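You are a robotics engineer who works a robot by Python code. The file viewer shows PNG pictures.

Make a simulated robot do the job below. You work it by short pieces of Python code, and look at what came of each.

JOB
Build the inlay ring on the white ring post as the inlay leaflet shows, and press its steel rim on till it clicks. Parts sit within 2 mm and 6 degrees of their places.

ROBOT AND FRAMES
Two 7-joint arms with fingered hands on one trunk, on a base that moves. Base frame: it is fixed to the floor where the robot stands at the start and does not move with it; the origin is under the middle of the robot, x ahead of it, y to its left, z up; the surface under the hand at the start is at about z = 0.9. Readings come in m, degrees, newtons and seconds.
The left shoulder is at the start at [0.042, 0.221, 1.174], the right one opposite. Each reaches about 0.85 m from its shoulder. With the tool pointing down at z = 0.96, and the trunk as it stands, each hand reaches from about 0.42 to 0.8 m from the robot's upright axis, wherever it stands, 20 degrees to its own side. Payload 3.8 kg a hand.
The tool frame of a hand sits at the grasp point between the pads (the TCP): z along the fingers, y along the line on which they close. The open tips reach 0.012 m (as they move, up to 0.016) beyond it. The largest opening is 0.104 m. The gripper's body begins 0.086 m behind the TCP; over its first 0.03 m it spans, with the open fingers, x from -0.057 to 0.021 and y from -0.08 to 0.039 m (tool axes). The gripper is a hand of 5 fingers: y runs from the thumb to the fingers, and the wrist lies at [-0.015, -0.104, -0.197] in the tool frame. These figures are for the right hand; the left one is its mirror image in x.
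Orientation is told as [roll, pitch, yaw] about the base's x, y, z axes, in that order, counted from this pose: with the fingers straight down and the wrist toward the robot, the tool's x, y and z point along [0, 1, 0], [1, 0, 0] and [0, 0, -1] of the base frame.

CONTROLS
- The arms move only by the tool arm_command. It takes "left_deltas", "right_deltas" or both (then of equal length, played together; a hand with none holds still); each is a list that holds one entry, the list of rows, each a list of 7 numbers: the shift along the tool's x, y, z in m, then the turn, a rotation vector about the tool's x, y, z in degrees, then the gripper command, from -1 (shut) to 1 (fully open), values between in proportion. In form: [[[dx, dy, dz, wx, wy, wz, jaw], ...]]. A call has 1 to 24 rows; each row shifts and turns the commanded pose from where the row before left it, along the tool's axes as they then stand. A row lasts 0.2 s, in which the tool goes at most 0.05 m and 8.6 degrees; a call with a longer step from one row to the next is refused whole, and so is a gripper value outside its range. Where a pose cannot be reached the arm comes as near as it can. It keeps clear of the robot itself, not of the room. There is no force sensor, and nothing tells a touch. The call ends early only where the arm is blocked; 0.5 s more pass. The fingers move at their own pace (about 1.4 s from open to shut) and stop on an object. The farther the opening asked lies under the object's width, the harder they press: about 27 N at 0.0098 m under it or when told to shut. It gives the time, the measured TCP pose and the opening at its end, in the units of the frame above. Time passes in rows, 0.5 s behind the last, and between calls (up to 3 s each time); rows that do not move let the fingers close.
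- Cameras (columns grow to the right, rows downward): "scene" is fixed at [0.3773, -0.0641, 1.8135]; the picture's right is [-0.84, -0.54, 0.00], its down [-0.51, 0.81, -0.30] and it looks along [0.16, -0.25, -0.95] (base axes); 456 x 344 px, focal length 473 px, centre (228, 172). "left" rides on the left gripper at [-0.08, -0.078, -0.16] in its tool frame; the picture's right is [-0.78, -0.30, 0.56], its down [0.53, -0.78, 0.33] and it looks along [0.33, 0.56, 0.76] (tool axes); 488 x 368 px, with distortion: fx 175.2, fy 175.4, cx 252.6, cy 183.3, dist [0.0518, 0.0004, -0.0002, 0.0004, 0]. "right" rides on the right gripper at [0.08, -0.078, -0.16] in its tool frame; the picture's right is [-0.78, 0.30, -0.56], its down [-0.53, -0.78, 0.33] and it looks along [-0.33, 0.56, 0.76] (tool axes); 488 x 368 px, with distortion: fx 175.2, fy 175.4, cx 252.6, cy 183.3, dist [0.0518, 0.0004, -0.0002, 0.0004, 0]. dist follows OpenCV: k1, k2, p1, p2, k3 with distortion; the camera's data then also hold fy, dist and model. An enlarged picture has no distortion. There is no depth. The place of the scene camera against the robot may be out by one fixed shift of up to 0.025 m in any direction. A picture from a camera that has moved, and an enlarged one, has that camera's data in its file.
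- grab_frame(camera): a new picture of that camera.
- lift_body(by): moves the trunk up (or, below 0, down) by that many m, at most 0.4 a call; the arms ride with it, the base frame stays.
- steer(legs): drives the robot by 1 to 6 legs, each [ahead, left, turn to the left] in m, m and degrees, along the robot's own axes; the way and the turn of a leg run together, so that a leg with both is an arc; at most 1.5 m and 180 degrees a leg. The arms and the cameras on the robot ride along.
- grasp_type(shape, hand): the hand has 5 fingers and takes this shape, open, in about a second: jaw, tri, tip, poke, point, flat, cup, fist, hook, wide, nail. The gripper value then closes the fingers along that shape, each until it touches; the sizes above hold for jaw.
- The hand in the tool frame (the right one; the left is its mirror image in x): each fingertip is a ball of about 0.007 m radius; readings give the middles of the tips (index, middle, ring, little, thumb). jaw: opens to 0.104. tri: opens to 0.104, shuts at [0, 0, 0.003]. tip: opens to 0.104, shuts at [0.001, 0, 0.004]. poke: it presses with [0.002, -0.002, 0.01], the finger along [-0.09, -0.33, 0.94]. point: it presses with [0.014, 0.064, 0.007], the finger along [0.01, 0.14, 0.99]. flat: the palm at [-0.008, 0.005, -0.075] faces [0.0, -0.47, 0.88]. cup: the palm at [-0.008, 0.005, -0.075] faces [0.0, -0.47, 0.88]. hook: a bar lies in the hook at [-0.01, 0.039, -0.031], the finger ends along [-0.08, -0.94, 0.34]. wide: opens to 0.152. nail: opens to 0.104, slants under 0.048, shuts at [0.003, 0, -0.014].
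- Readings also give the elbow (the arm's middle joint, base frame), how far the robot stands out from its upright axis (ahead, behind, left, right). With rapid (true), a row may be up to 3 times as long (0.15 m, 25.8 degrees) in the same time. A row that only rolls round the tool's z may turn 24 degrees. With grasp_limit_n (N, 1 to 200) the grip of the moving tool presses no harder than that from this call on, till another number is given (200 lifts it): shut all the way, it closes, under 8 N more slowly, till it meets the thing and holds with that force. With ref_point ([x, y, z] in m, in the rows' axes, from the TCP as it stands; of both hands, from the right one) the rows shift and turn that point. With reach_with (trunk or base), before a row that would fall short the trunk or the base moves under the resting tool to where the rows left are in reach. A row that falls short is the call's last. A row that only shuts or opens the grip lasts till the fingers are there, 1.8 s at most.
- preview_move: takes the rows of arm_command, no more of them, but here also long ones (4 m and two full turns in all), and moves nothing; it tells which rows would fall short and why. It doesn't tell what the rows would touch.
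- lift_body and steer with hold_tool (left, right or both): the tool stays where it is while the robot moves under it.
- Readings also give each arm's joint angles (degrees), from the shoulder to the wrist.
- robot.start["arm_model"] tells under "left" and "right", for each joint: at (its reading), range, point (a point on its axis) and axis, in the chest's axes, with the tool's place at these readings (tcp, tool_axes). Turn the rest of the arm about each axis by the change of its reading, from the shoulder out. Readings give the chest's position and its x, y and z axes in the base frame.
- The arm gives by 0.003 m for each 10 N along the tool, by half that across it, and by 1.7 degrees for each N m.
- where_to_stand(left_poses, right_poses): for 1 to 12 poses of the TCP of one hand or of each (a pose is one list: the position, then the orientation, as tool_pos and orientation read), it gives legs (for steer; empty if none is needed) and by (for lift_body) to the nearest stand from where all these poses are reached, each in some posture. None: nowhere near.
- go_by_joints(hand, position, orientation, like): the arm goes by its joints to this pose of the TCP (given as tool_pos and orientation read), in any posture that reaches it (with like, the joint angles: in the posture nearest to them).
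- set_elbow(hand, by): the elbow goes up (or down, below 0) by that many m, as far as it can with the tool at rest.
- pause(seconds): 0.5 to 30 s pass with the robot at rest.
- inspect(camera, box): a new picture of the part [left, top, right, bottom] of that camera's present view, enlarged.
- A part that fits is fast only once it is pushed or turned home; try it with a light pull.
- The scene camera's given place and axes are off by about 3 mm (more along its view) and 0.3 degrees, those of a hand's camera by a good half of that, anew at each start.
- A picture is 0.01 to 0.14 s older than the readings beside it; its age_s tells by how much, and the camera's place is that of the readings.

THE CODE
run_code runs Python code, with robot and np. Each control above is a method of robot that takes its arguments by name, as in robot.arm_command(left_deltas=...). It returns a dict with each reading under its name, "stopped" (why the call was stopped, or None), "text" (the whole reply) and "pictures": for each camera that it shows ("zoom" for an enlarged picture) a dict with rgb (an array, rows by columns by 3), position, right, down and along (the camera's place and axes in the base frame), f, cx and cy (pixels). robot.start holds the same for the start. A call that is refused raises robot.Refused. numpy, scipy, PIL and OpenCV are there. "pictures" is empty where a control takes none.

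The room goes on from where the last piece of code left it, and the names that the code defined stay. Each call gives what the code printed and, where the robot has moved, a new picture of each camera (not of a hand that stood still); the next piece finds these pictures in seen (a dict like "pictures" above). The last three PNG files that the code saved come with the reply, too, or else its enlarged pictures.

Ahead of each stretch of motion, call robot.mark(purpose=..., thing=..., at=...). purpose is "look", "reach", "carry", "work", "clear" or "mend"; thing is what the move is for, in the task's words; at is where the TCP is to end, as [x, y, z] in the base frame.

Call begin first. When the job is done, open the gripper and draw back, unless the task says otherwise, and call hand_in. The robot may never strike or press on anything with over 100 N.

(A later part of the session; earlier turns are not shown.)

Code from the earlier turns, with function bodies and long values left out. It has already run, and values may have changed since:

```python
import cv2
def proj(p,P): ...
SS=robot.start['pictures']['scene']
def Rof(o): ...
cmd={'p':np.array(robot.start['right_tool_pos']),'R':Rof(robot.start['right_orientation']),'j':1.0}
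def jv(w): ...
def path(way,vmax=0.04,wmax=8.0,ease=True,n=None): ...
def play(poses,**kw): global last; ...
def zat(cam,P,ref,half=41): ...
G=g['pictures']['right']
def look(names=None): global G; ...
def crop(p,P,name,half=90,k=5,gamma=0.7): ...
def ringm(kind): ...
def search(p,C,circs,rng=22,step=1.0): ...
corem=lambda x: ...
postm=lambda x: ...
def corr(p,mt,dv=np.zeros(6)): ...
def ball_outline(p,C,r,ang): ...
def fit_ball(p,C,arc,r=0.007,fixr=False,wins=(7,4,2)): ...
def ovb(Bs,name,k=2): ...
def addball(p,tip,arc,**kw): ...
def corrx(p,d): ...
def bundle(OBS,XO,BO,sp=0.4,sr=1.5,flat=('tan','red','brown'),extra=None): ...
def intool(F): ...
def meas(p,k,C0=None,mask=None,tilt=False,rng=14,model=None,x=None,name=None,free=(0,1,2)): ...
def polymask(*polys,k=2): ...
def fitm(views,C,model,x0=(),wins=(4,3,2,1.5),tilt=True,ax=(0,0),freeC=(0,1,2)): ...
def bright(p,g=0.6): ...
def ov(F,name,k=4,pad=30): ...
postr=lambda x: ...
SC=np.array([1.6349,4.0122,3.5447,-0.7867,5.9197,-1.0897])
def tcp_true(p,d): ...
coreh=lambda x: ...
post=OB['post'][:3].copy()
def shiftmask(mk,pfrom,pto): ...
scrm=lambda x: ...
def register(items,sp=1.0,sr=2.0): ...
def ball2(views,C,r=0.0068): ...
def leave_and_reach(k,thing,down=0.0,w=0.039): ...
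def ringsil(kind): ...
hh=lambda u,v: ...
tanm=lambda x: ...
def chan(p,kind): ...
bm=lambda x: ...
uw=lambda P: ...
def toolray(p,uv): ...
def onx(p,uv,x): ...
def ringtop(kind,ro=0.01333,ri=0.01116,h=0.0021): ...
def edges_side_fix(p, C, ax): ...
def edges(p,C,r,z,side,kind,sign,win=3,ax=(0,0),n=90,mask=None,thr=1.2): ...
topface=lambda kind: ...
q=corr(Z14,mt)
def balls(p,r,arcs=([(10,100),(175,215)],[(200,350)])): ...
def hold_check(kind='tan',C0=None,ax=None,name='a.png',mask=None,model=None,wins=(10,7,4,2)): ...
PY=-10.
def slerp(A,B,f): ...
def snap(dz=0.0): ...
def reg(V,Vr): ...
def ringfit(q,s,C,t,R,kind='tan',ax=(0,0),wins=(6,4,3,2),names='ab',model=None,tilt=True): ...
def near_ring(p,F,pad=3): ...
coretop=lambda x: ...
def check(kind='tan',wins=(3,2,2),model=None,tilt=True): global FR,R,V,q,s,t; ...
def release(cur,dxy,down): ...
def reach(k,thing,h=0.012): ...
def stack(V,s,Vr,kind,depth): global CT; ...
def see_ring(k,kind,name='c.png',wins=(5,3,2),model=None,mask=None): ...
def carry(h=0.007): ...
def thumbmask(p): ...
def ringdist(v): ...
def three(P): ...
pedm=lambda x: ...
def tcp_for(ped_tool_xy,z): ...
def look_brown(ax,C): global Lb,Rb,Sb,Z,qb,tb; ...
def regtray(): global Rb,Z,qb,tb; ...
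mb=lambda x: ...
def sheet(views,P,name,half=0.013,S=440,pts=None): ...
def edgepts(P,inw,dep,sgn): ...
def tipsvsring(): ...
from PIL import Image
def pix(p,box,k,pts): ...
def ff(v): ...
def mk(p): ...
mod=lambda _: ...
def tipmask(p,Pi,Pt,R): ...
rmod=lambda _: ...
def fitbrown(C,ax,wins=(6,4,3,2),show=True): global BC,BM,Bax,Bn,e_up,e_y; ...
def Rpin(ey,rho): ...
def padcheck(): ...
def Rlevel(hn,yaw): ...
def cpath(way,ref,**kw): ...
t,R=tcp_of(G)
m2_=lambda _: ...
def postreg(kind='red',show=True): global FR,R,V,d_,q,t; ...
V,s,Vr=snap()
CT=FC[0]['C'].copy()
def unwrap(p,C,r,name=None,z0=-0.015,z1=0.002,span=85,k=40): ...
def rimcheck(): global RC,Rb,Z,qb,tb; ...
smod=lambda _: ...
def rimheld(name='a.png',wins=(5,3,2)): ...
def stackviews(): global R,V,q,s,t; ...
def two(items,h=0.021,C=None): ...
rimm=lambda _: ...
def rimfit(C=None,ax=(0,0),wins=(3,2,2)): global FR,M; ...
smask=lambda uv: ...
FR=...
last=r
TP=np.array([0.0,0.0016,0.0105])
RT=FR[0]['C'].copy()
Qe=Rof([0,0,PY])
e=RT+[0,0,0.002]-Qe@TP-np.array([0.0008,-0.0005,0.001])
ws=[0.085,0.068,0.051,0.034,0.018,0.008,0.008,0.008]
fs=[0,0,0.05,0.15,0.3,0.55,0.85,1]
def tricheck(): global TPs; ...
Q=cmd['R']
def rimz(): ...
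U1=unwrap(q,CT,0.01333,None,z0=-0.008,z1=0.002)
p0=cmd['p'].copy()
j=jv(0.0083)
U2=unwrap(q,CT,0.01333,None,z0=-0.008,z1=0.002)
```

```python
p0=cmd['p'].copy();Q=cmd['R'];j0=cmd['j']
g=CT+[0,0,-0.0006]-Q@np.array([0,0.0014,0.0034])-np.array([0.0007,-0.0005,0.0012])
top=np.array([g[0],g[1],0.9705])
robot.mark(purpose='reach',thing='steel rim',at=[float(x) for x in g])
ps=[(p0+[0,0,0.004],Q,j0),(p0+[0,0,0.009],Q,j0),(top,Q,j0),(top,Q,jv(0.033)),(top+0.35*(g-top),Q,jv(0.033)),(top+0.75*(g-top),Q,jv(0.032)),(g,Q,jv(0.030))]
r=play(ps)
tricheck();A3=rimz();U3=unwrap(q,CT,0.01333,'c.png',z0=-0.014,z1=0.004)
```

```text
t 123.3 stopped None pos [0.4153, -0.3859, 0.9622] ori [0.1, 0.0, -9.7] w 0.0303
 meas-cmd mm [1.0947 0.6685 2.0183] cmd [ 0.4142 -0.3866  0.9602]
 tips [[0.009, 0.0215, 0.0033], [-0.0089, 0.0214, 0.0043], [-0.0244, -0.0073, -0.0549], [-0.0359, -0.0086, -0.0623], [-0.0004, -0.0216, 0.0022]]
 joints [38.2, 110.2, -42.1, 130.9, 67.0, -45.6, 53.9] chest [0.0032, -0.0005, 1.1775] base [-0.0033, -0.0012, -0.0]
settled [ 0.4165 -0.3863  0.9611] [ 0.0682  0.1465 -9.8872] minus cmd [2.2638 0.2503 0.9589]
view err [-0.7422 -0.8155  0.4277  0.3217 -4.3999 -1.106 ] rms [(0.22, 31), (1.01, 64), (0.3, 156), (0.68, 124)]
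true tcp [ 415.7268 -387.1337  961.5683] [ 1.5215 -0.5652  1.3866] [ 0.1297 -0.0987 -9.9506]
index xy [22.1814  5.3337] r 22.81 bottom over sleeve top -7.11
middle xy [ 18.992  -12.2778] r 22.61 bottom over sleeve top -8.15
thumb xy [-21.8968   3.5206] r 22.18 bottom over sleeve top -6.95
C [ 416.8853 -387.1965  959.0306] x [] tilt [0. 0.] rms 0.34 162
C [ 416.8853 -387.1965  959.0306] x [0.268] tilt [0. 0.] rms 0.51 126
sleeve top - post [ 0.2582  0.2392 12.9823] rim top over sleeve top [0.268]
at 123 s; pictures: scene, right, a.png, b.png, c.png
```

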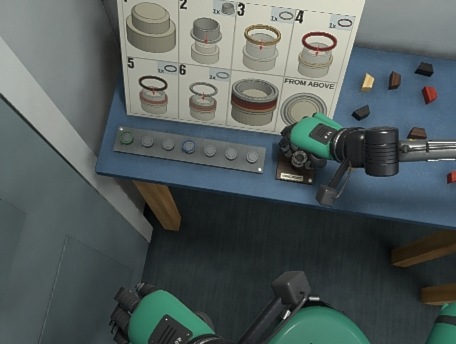

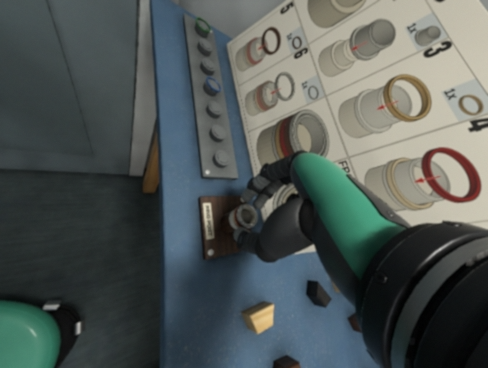

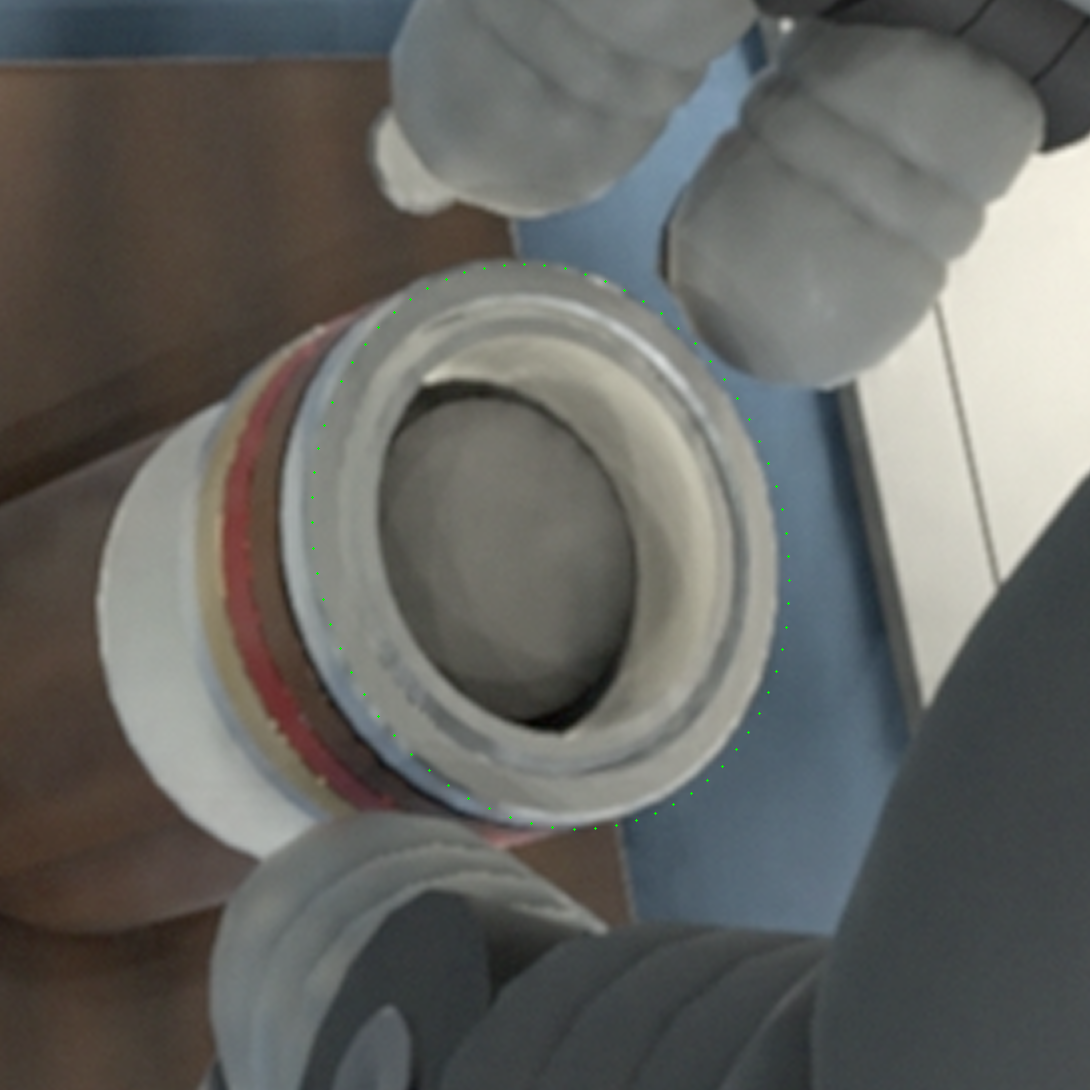

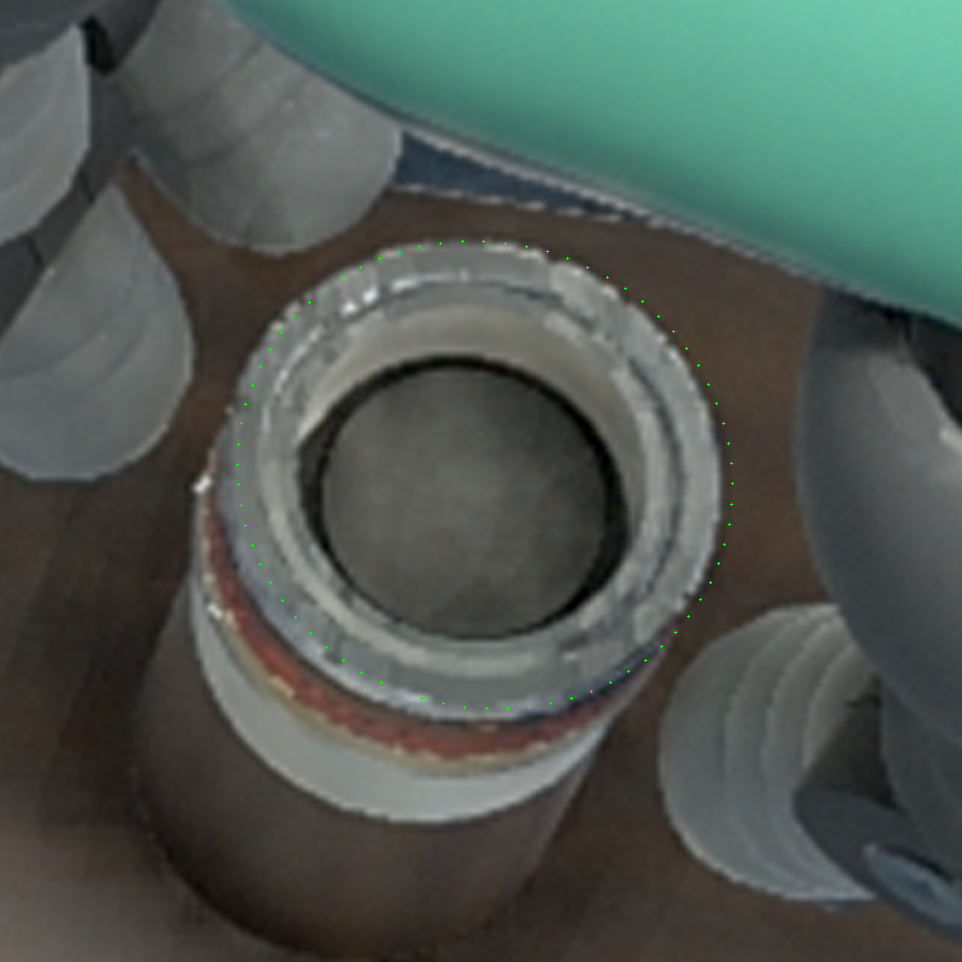

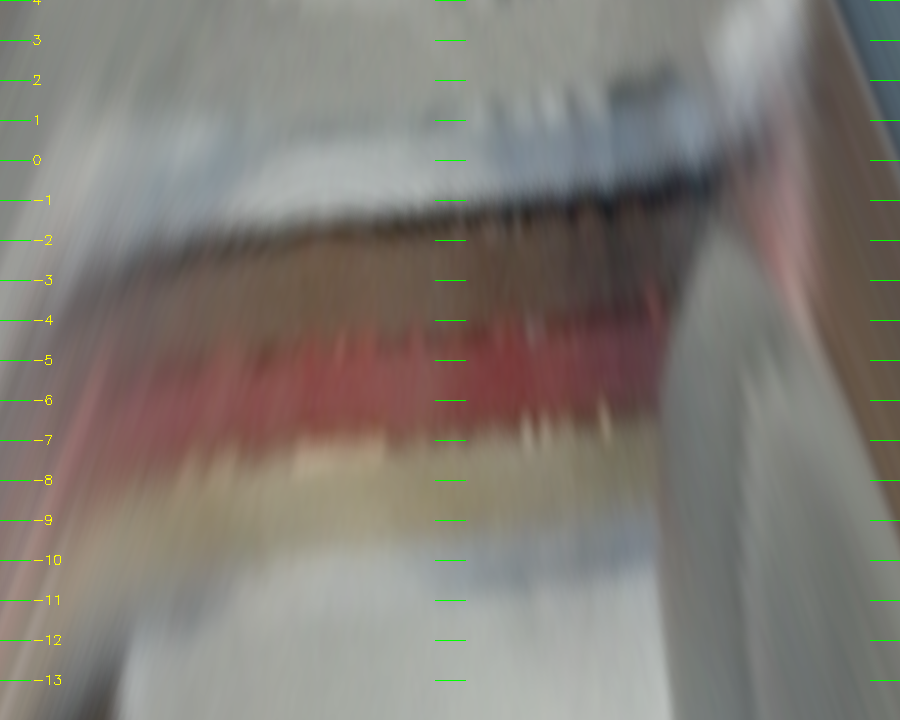

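```python
p0=cmd['p'].copy();Q=cmd['R'];Cb=A3[0][0]['C'].copy()
robot.mark(purpose='work',thing='steel rim',at=[float(x) for x in p0+[0,0,0.0025]])
r=play([(p0,Q,-1),(p0+[0,0,0.0008],Q,-1),(p0+[0,0,0.0017],Q,-1),(p0+[0,0,0.0025],Q,-1)],grasp_limit_n=3)
tricheck()
CT0=CT.copy();CT=Cb+[0,0,0.002]
A4=rimz();unwrap(q,np.array([*A4[0][0]['C'][:2],CT0[2]]),0.01333,'c.png',z0=-0.014,z1=0.005);CT=CT0
```

```text
t 124.9 stopped None pos [0.417, -0.3862, 0.9626] ori [0.1, 0.0, -9.7] w 0.0221
 meas-cmd mm [ 2.7947  0.3685 -0.0817] cmd [ 0.4142 -0.3866  0.9627]
 tips [[0.0092, 0.0156, 0.0038], [-0.0087, 0.0163, 0.0041], [-0.0246, -0.006, -0.059], [-0.0364, -0.0064, -0.0661], [0.0007, -0.018, 0.0034]]
 joints [38.4, 110.5, -41.9, 131.1, 67.5, -45.7, 53.7] chest [0.0034, -0.0006, 1.1775] base [-0.0033, -0.0012, -0.0]
settled [ 0.4156 -0.3857  0.9628] [ 0.1696  0.1137 -9.8632] minus cmd [1.4411 0.8398 0.1612]
view err [-0.6915 -0.9453  1.27   -3.5436 -1.6666 -1.8744] rms [(0.43, 32), (0.72, 22), (0.38, 163), (0.64, 124)]
true tcp [ 414.9549 -386.674   964.113 ] [ 0.7496 -0.1055  1.4312] [-0.014  -0.0154 -9.9708]
index xy [15.629   6.9965] r 17.12 bottom over sleeve top -5.12
middle xy [ 13.2192 -10.7545] r 17.04 bottom over sleeve top -5.41
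thumb xy [-18.9353   4.4427] r 19.45 bottom over sleeve top -5.57
C [ 416.3581 -386.9443  962.1494] x [] tilt [0. 0.] rms 1.33 77
C [ 416.3581 -386.9443  962.1494] x [-1.5683] tilt [0. 0.] rms 1.15 66
sleeve top - post [-0.269   0.4914 16.1011] rim top over sleeve top [-1.5683]
at 125 s; pictures: scene, right, a.png, b.png, c.png
```

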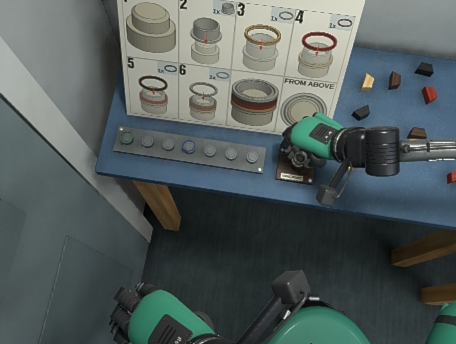

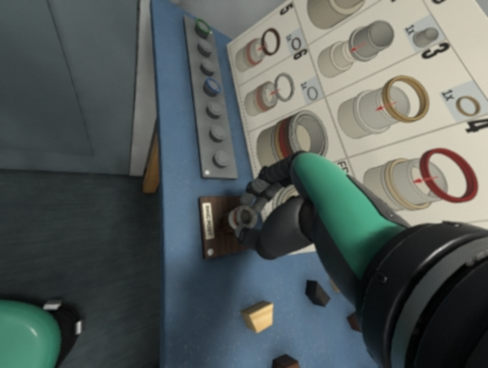

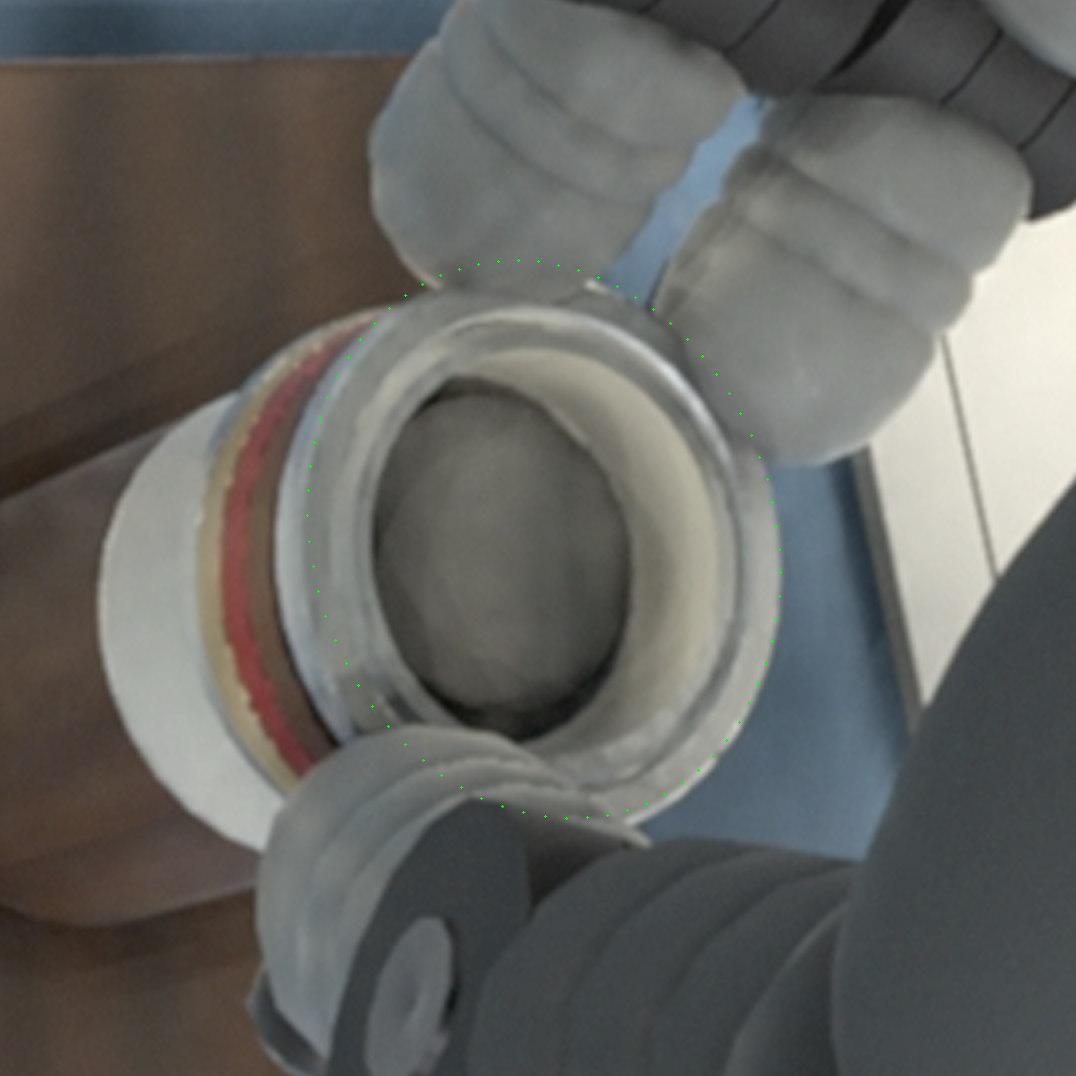

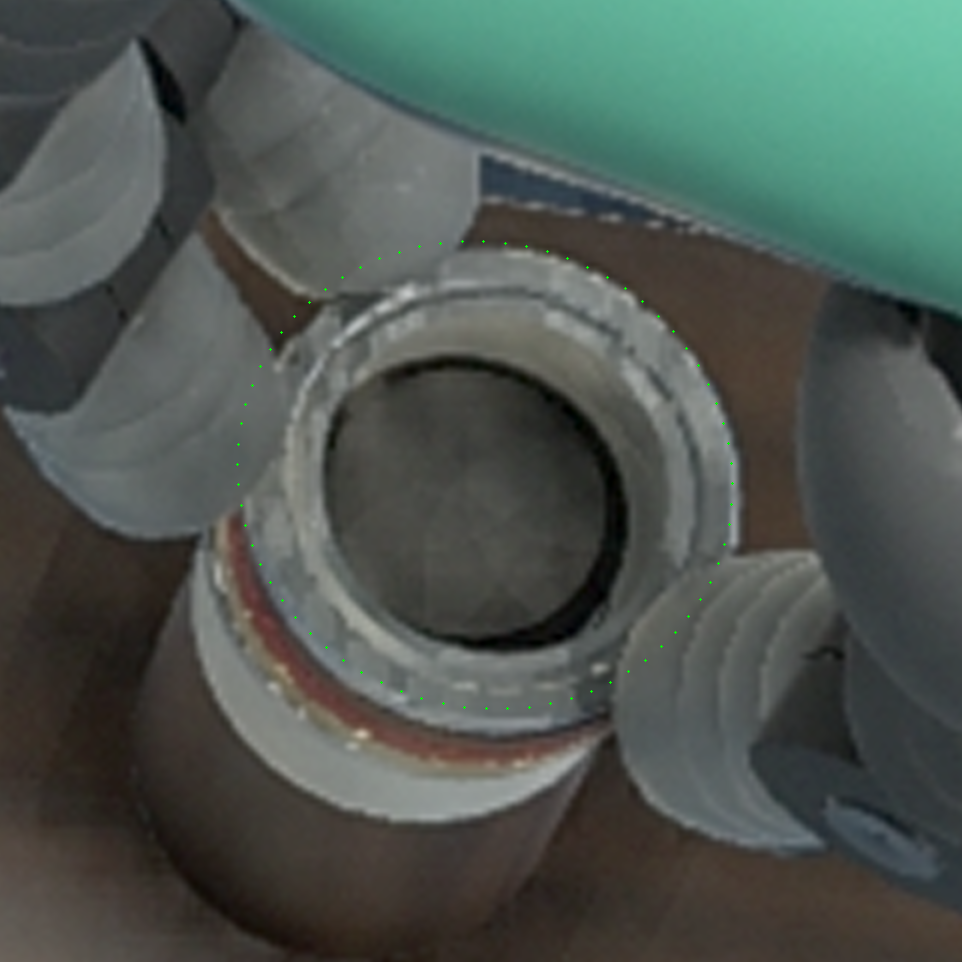

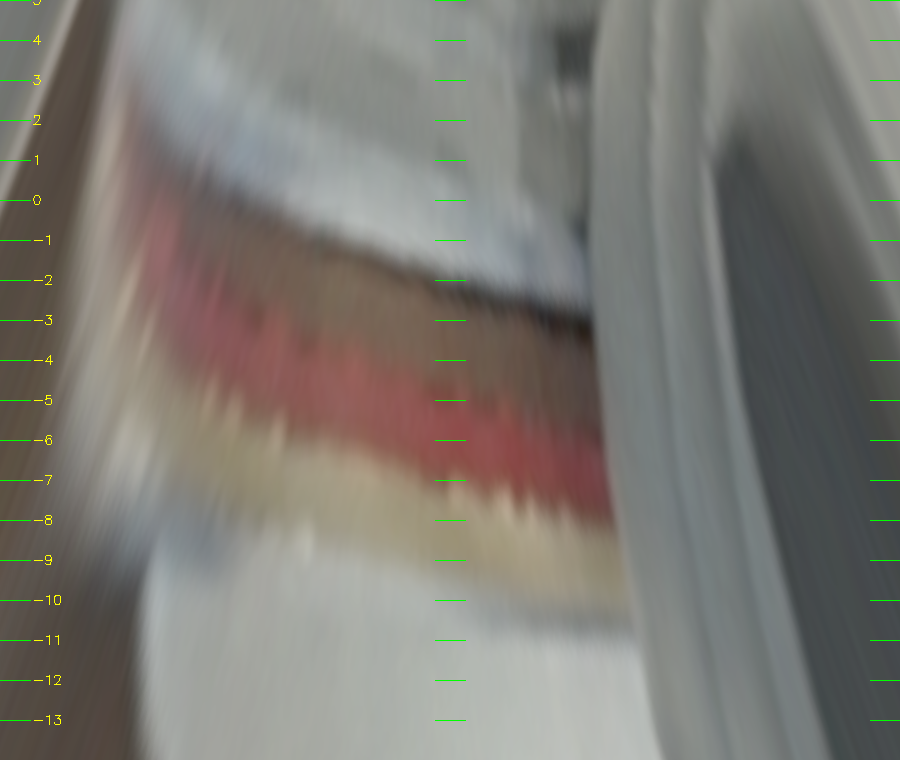

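```python
def rimz2(C0,ax=(0,0)):
    tp=np.array(last['right_fingertips']);Ps=[t+R@tp[i] for i in (0,1,4)]
    def mk(p): return lambda uv: any(np.linalg.norm(uv-proj(p,c+[0,0,dz])[0])<0.0085*p['f']/np.linalg.norm(c-p['position']) for c in Ps for dz in (0,0.005,0.01))
    F=fitm([(q,mk(q)),(s,mk(s))],C0,lambda x:[(0.00934,0,(0,100),'rgb',0),(0.00934,0,(130,180),'rgb',0),(0.0132,x[0]-0.0001,(85,180),'rgb',0),(0.0133,x[0]-0.0022,(0,70),'lum',-1)],[0.0003],wins=(4,3,2,2),tilt=True,ax=ax)
    print('sleeve top - post',(F[0]['C']-post)*1000);ov(F[0],'a.png',5);ov(F[1],'b.png',7);return F
F5=rimz2(CT+[-0.0004,0,0.001])
```

```text
C [ 415.5404 -387.1976  959.7215] x [0.3033] tilt [-0.6616 -6.352 ] rms 0.35 175
sleeve top - post [-1.0867  0.2381 13.6733]
at 125 s; pictures: a.png, b.png
```

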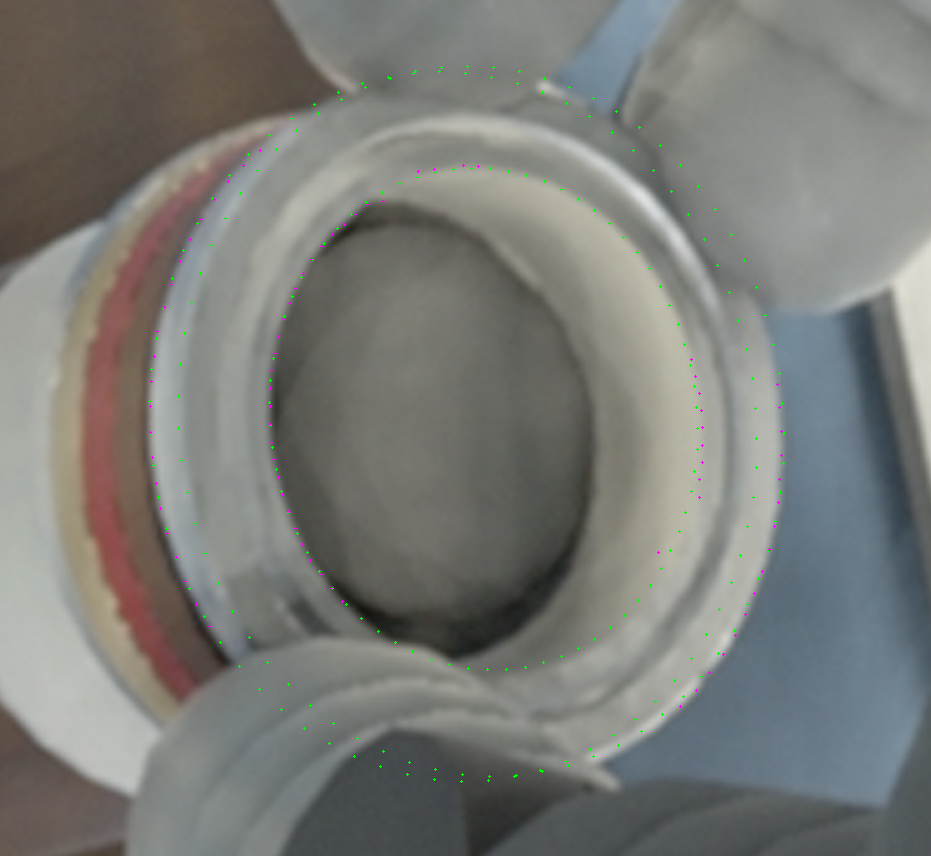

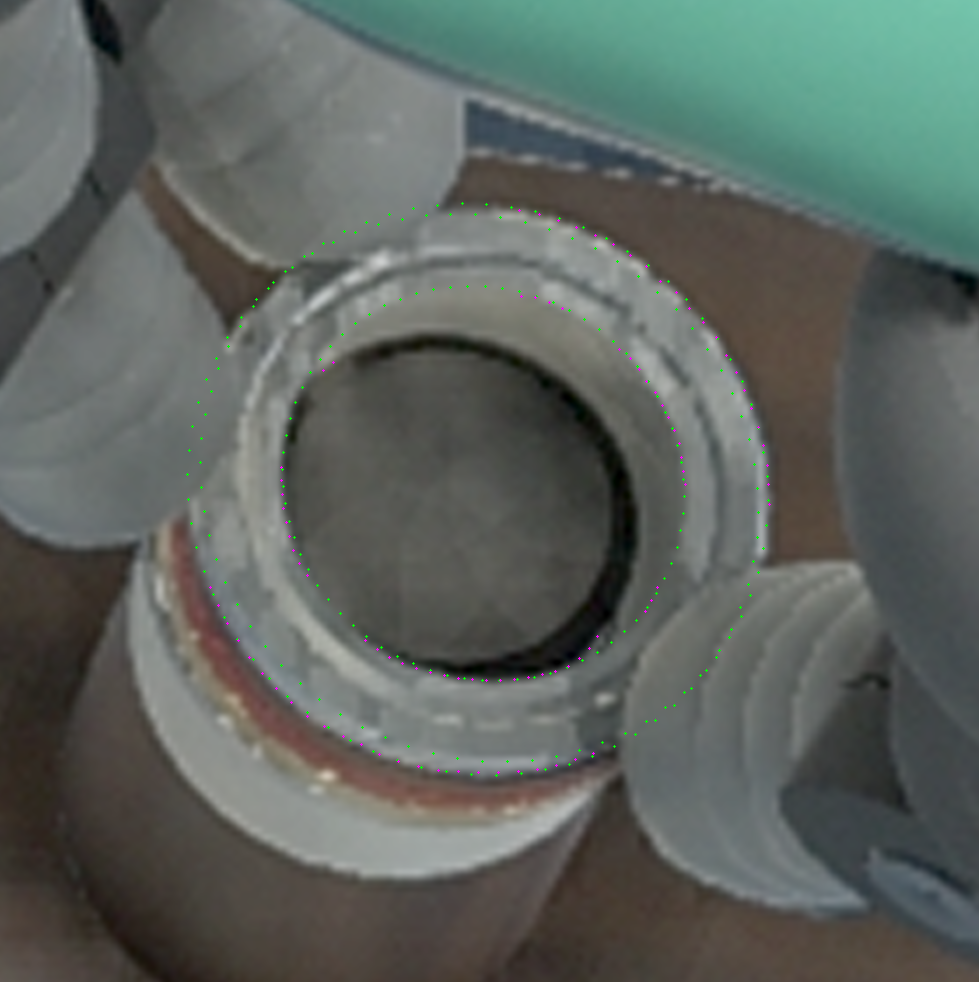

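```python
p1=cmd['p'].copy();Q=cmd['R'];p0=p1-[0,0,0.0027]+Q@np.array([0,0.0004,0])
robot.mark(purpose='work',thing='steel rim',at=[float(x) for x in p0])
r=play([(p1+f*(p0-p1),Q,-1) for f in (0.35,0.7,1)])
robot.mark(purpose='clear',thing='steel rim',at=[float(x) for x in p0+[0,0,0.024]])
r=play([(p0,Q,jv(0.036)),(p0+[0,0,0.004],Q,jv(0.038)),(p0+[0,0,0.013],Q,jv(0.044)),(p0+[0,0,0.024],Q,jv(0.05))])
stackviews()
F6=rimz2(CT+[0.0002,0,0.0002])
unwrap(q,F6[0]['C'],0.01333,'c.png',z0=-0.016,z1=0.003)
```

```text
t 125.7 stopped None pos [0.4154, -0.3866, 0.9619] ori [0.1, 0.0, -9.7] w 0.021
 meas-cmd mm [0.8008 0.0379 1.9183] cmd [ 0.4146 -0.3866  0.96  ]
 tips [[0.0092, 0.0156, 0.0038], [-0.0087, 0.0163, 0.0041], [-0.0246, -0.006, -0.059], [-0.0364, -0.0064, -0.0661], [0.0007, -0.018, 0.0034]]
 joints [38.2, 110.4, -42.2, 131.0, 66.9, -45.5, 53.9] chest [0.0032, -0.0004, 1.1775] base [-0.0033, -0.0012, -0.0]
t 127.9 stopped None pos [0.4158, -0.3858, 0.9853] ori [0.1, 0.0, -9.7] w 0.0488
 meas-cmd mm [1.2008 0.8379 1.3183] cmd [ 0.4146 -0.3866  0.984 ]
 tips [[0.0087, 0.032, 0.0031], [-0.0086, 0.0321, 0.0039], [-0.0256, -0.0069, -0.0542], [-0.0368, -0.0081, -0.0621], [0.0006, -0.0328, 0.0032]]
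 joints [39.8, 111.9, -39.6, 131.1, 72.3, -47.4, 51.0] chest [0.0031, -0.0005, 1.1775] base [-0.0033, -0.0012, -0.0]
settled [ 0.4159 -0.3861  0.9849] [ 0.1131  0.0047 -9.861 ] minus cmd [1.3237 0.5043 0.8895]
view err [-0.9738 -1.0245  0.3803  1.0011 -1.9754 -1.9128] rms [(0.11, 35), (0.41, 88), (0.36, 159), (0.66, 128)]
true tcp [ 414.9491 -387.1581  985.2515] [ 0.3498 -0.5202  1.2698] [ 0.189  -0.097  -9.9706]
C [ 416.2685 -387.4911  958.388 ] x [0.3163] tilt [0.3831 0.4858] rms 0.31 292
sleeve top - post [-0.3585 -0.0554 12.3397]
at 128 s; pictures: scene, right, a.png, b.png, c.png
```

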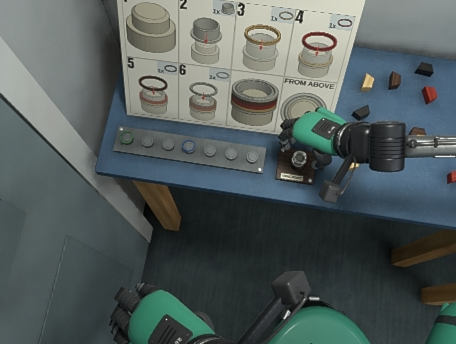

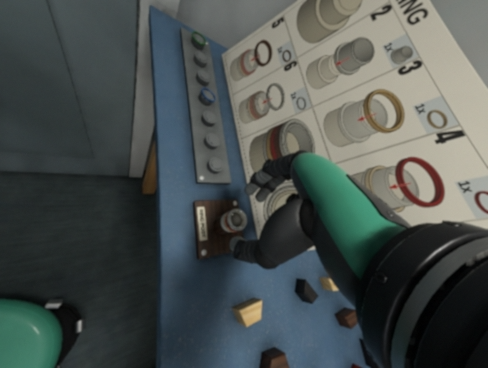

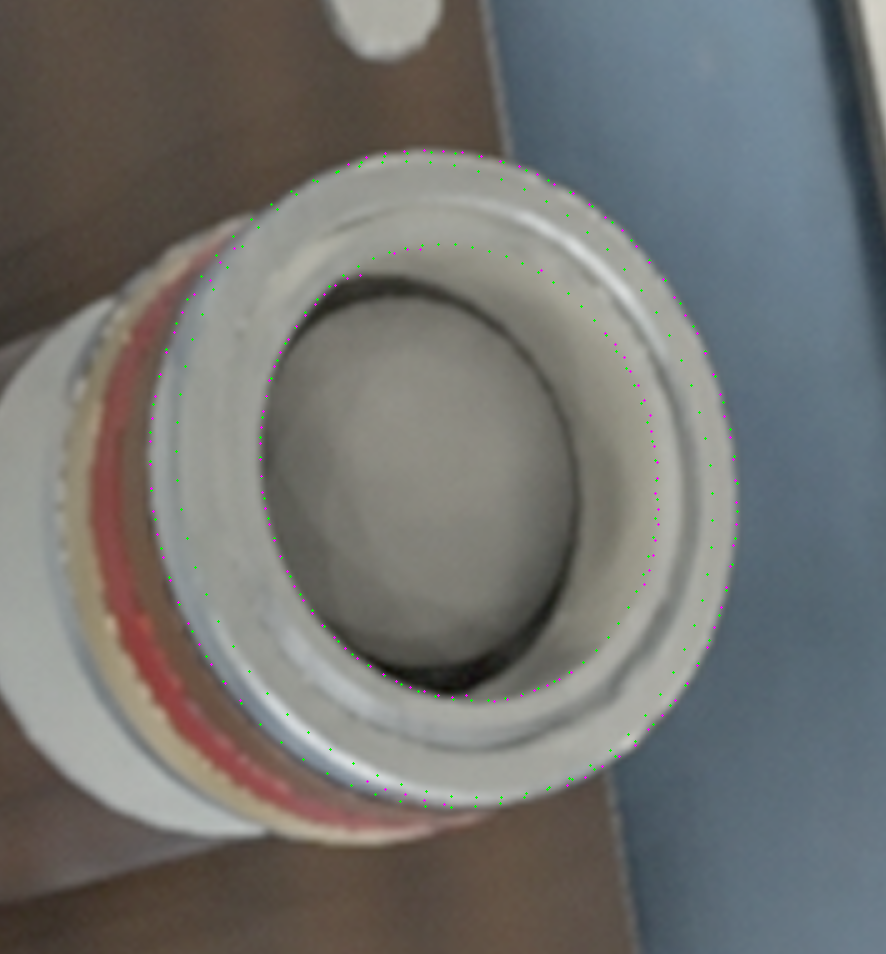

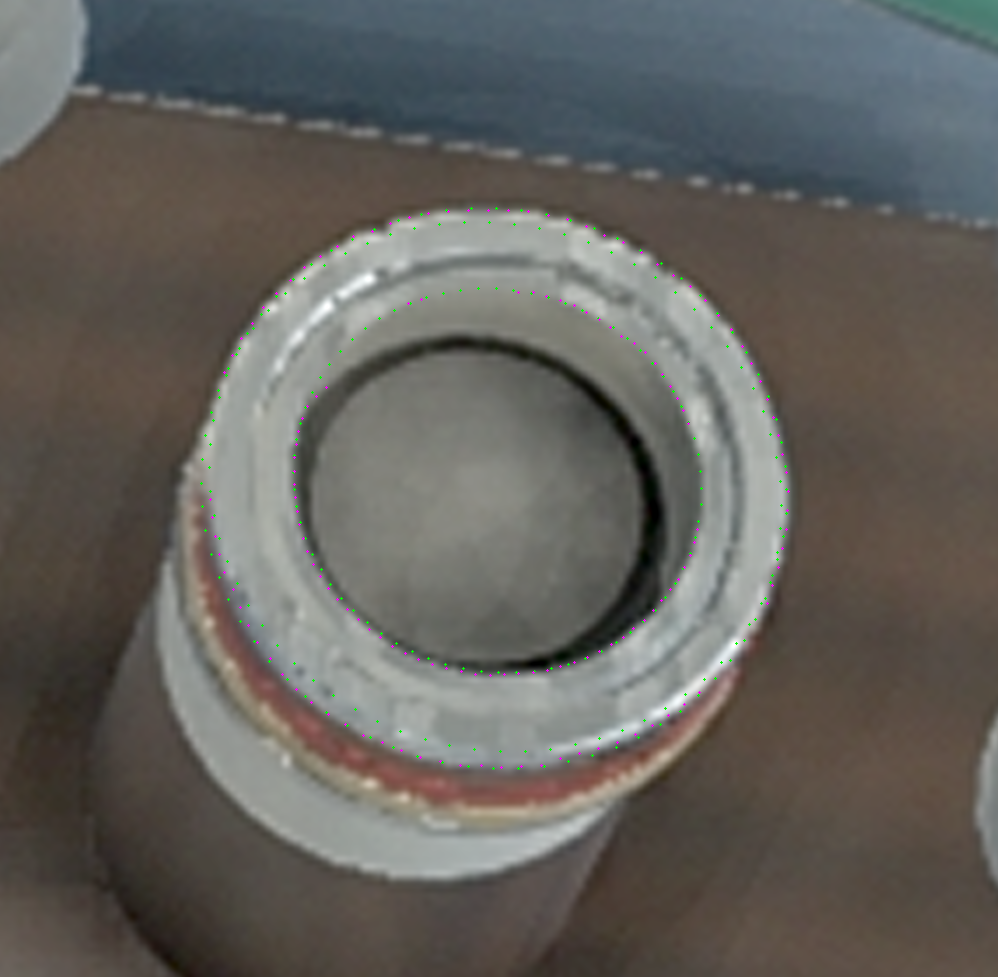

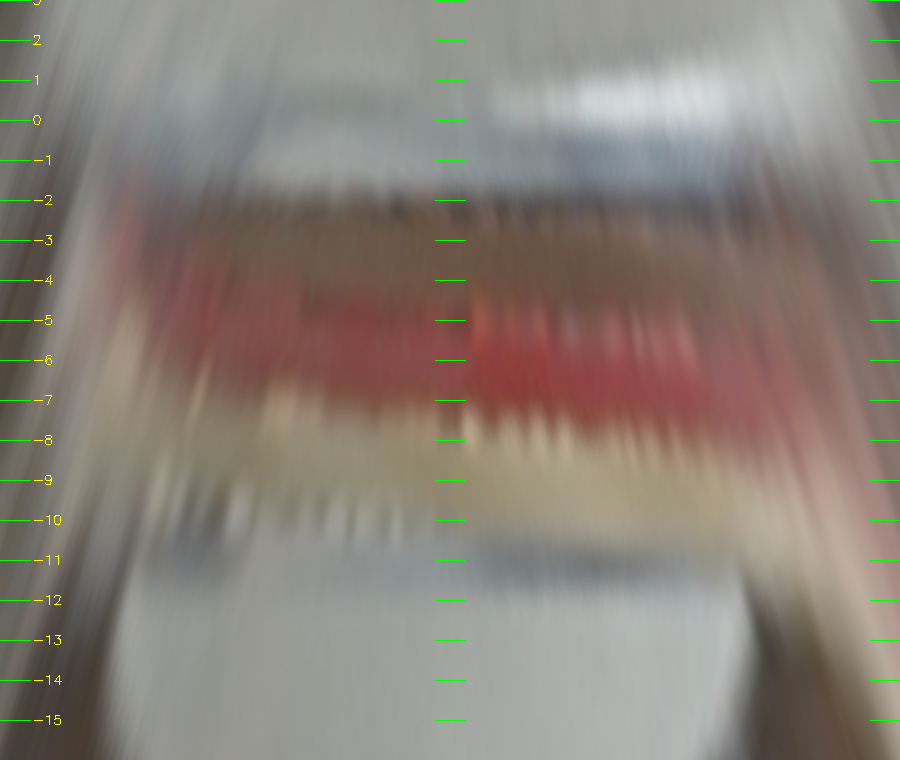

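```python
p0=cmd['p'].copy();Q=cmd['R'];e=p0+np.array([-0.045,0.05,0.10])
robot.mark(purpose='clear',thing='inlay ring',at=[float(x) for x in e])
r=play(path([(p0+[-0.005,0.006,0.035],Q,0.5),(e,Q,1.0)],vmax=0.03))
S=corrx(zat('scene',post+[0.004,-0.003,0.012],SS,38),SC)
Image.fromarray(cv2.resize(S['rgb'],None,fx=2,fy=2,interpolation=cv2.INTER_CUBIC)).save('a.png')
look();V=zat('right',CT,G);Image.fromarray(cv2.resize(bright(V,0.7)['rgb'],None,fx=2,fy=2,interpolation=cv2.INTER_CUBIC)).save('b.png')
W=robot.inspect(camera='scene',box=[100,0,370,204])['pictures']['zoom'];Image.fromarray(cv2.resize(W['rgb'],None,fx=2,fy=2,interpolation=cv2.INTER_CUBIC)).save('c.png')
```

```text
t 129.6 stopped None pos [0.3704, -0.3351, 1.0844] ori [0.0, 0.0, -9.7] w 0.0979
 meas-cmd mm [0.8008 1.5379 0.4183] cmd [ 0.3696 -0.3366  1.084 ]
 tips [[0.0082, 0.0555, 0.0043], [-0.0081, 0.0589, 0.0037], [-0.0256, -0.0069, -0.0542], [-0.0368, -0.0081, -0.0621], [0.0, -0.0589, 0.0016]]
 joints [50.0, 119.6, -26.8, 139.8, 91.6, -59.9, 49.6] chest [0.0031, -0.0005, 1.1775] base [-0.0033, -0.0012, -0.0]
settled [ 0.3695 -0.3378  1.0833] [ 0.0309  0.1135 -9.8778] minus cmd [-0.1419 -1.1881 -0.6436]
at 130 s; pictures: scene, right, a.png, b.png, c.png
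```

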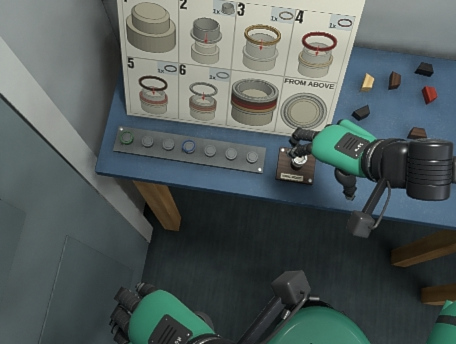

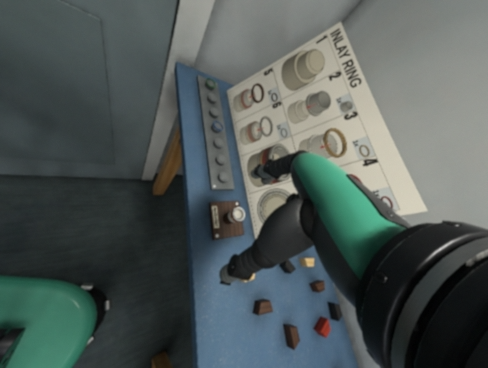

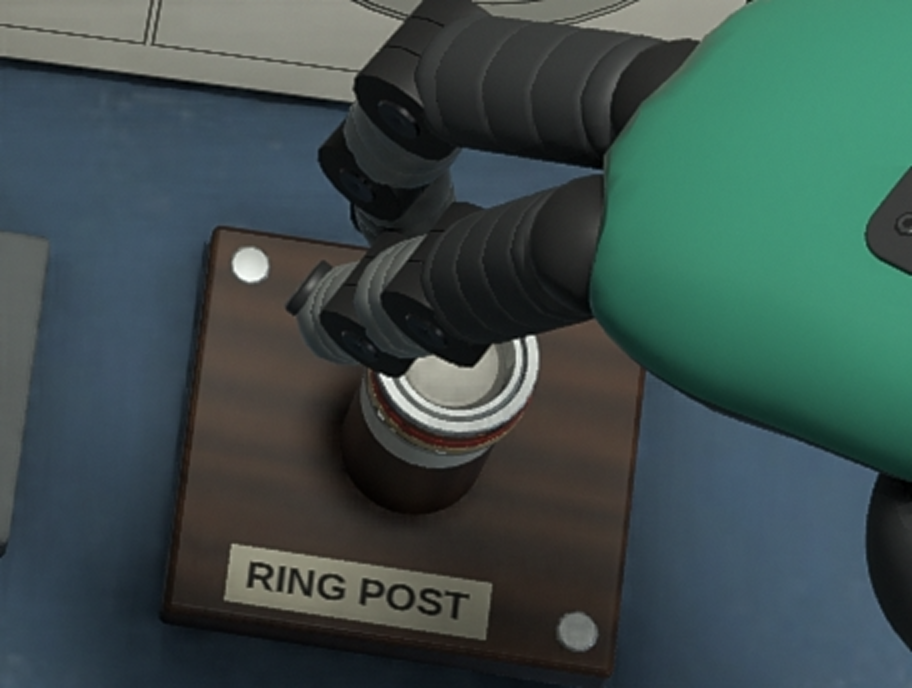

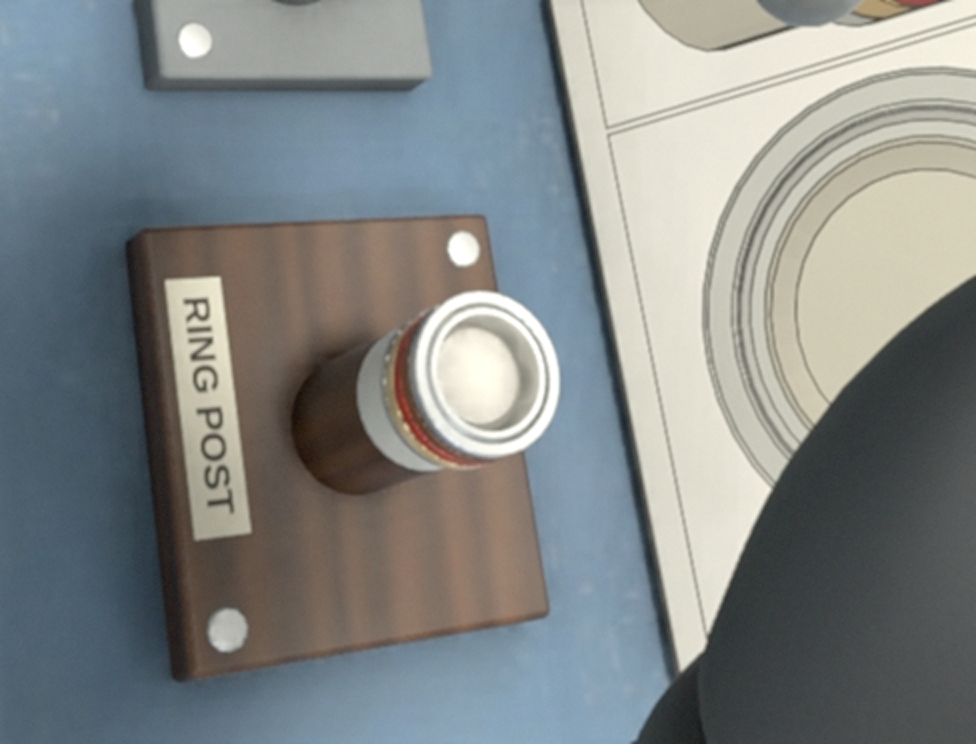

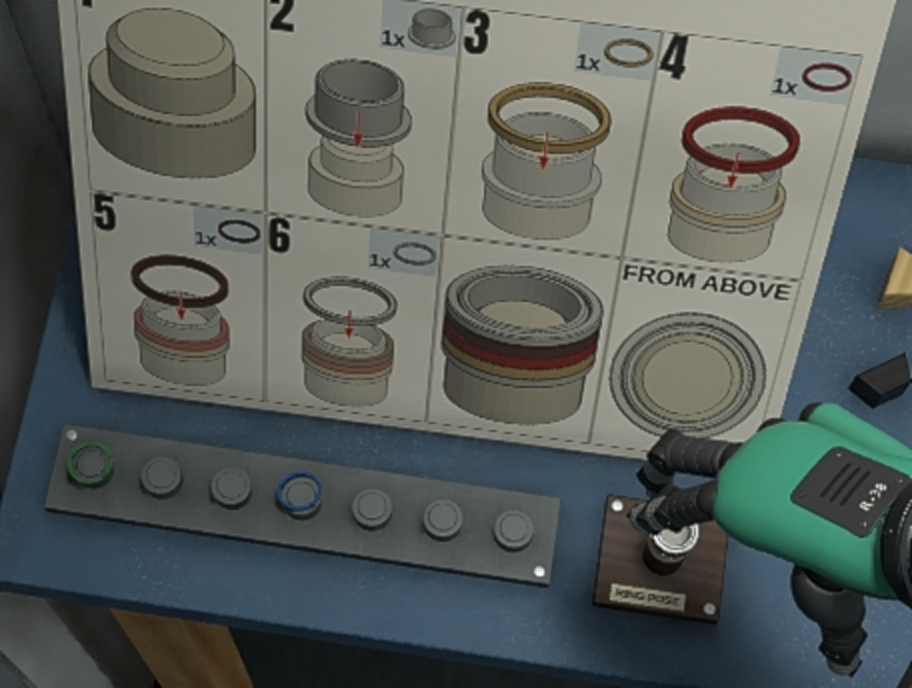

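Request:
hand_in()

```text
Handed in.
```

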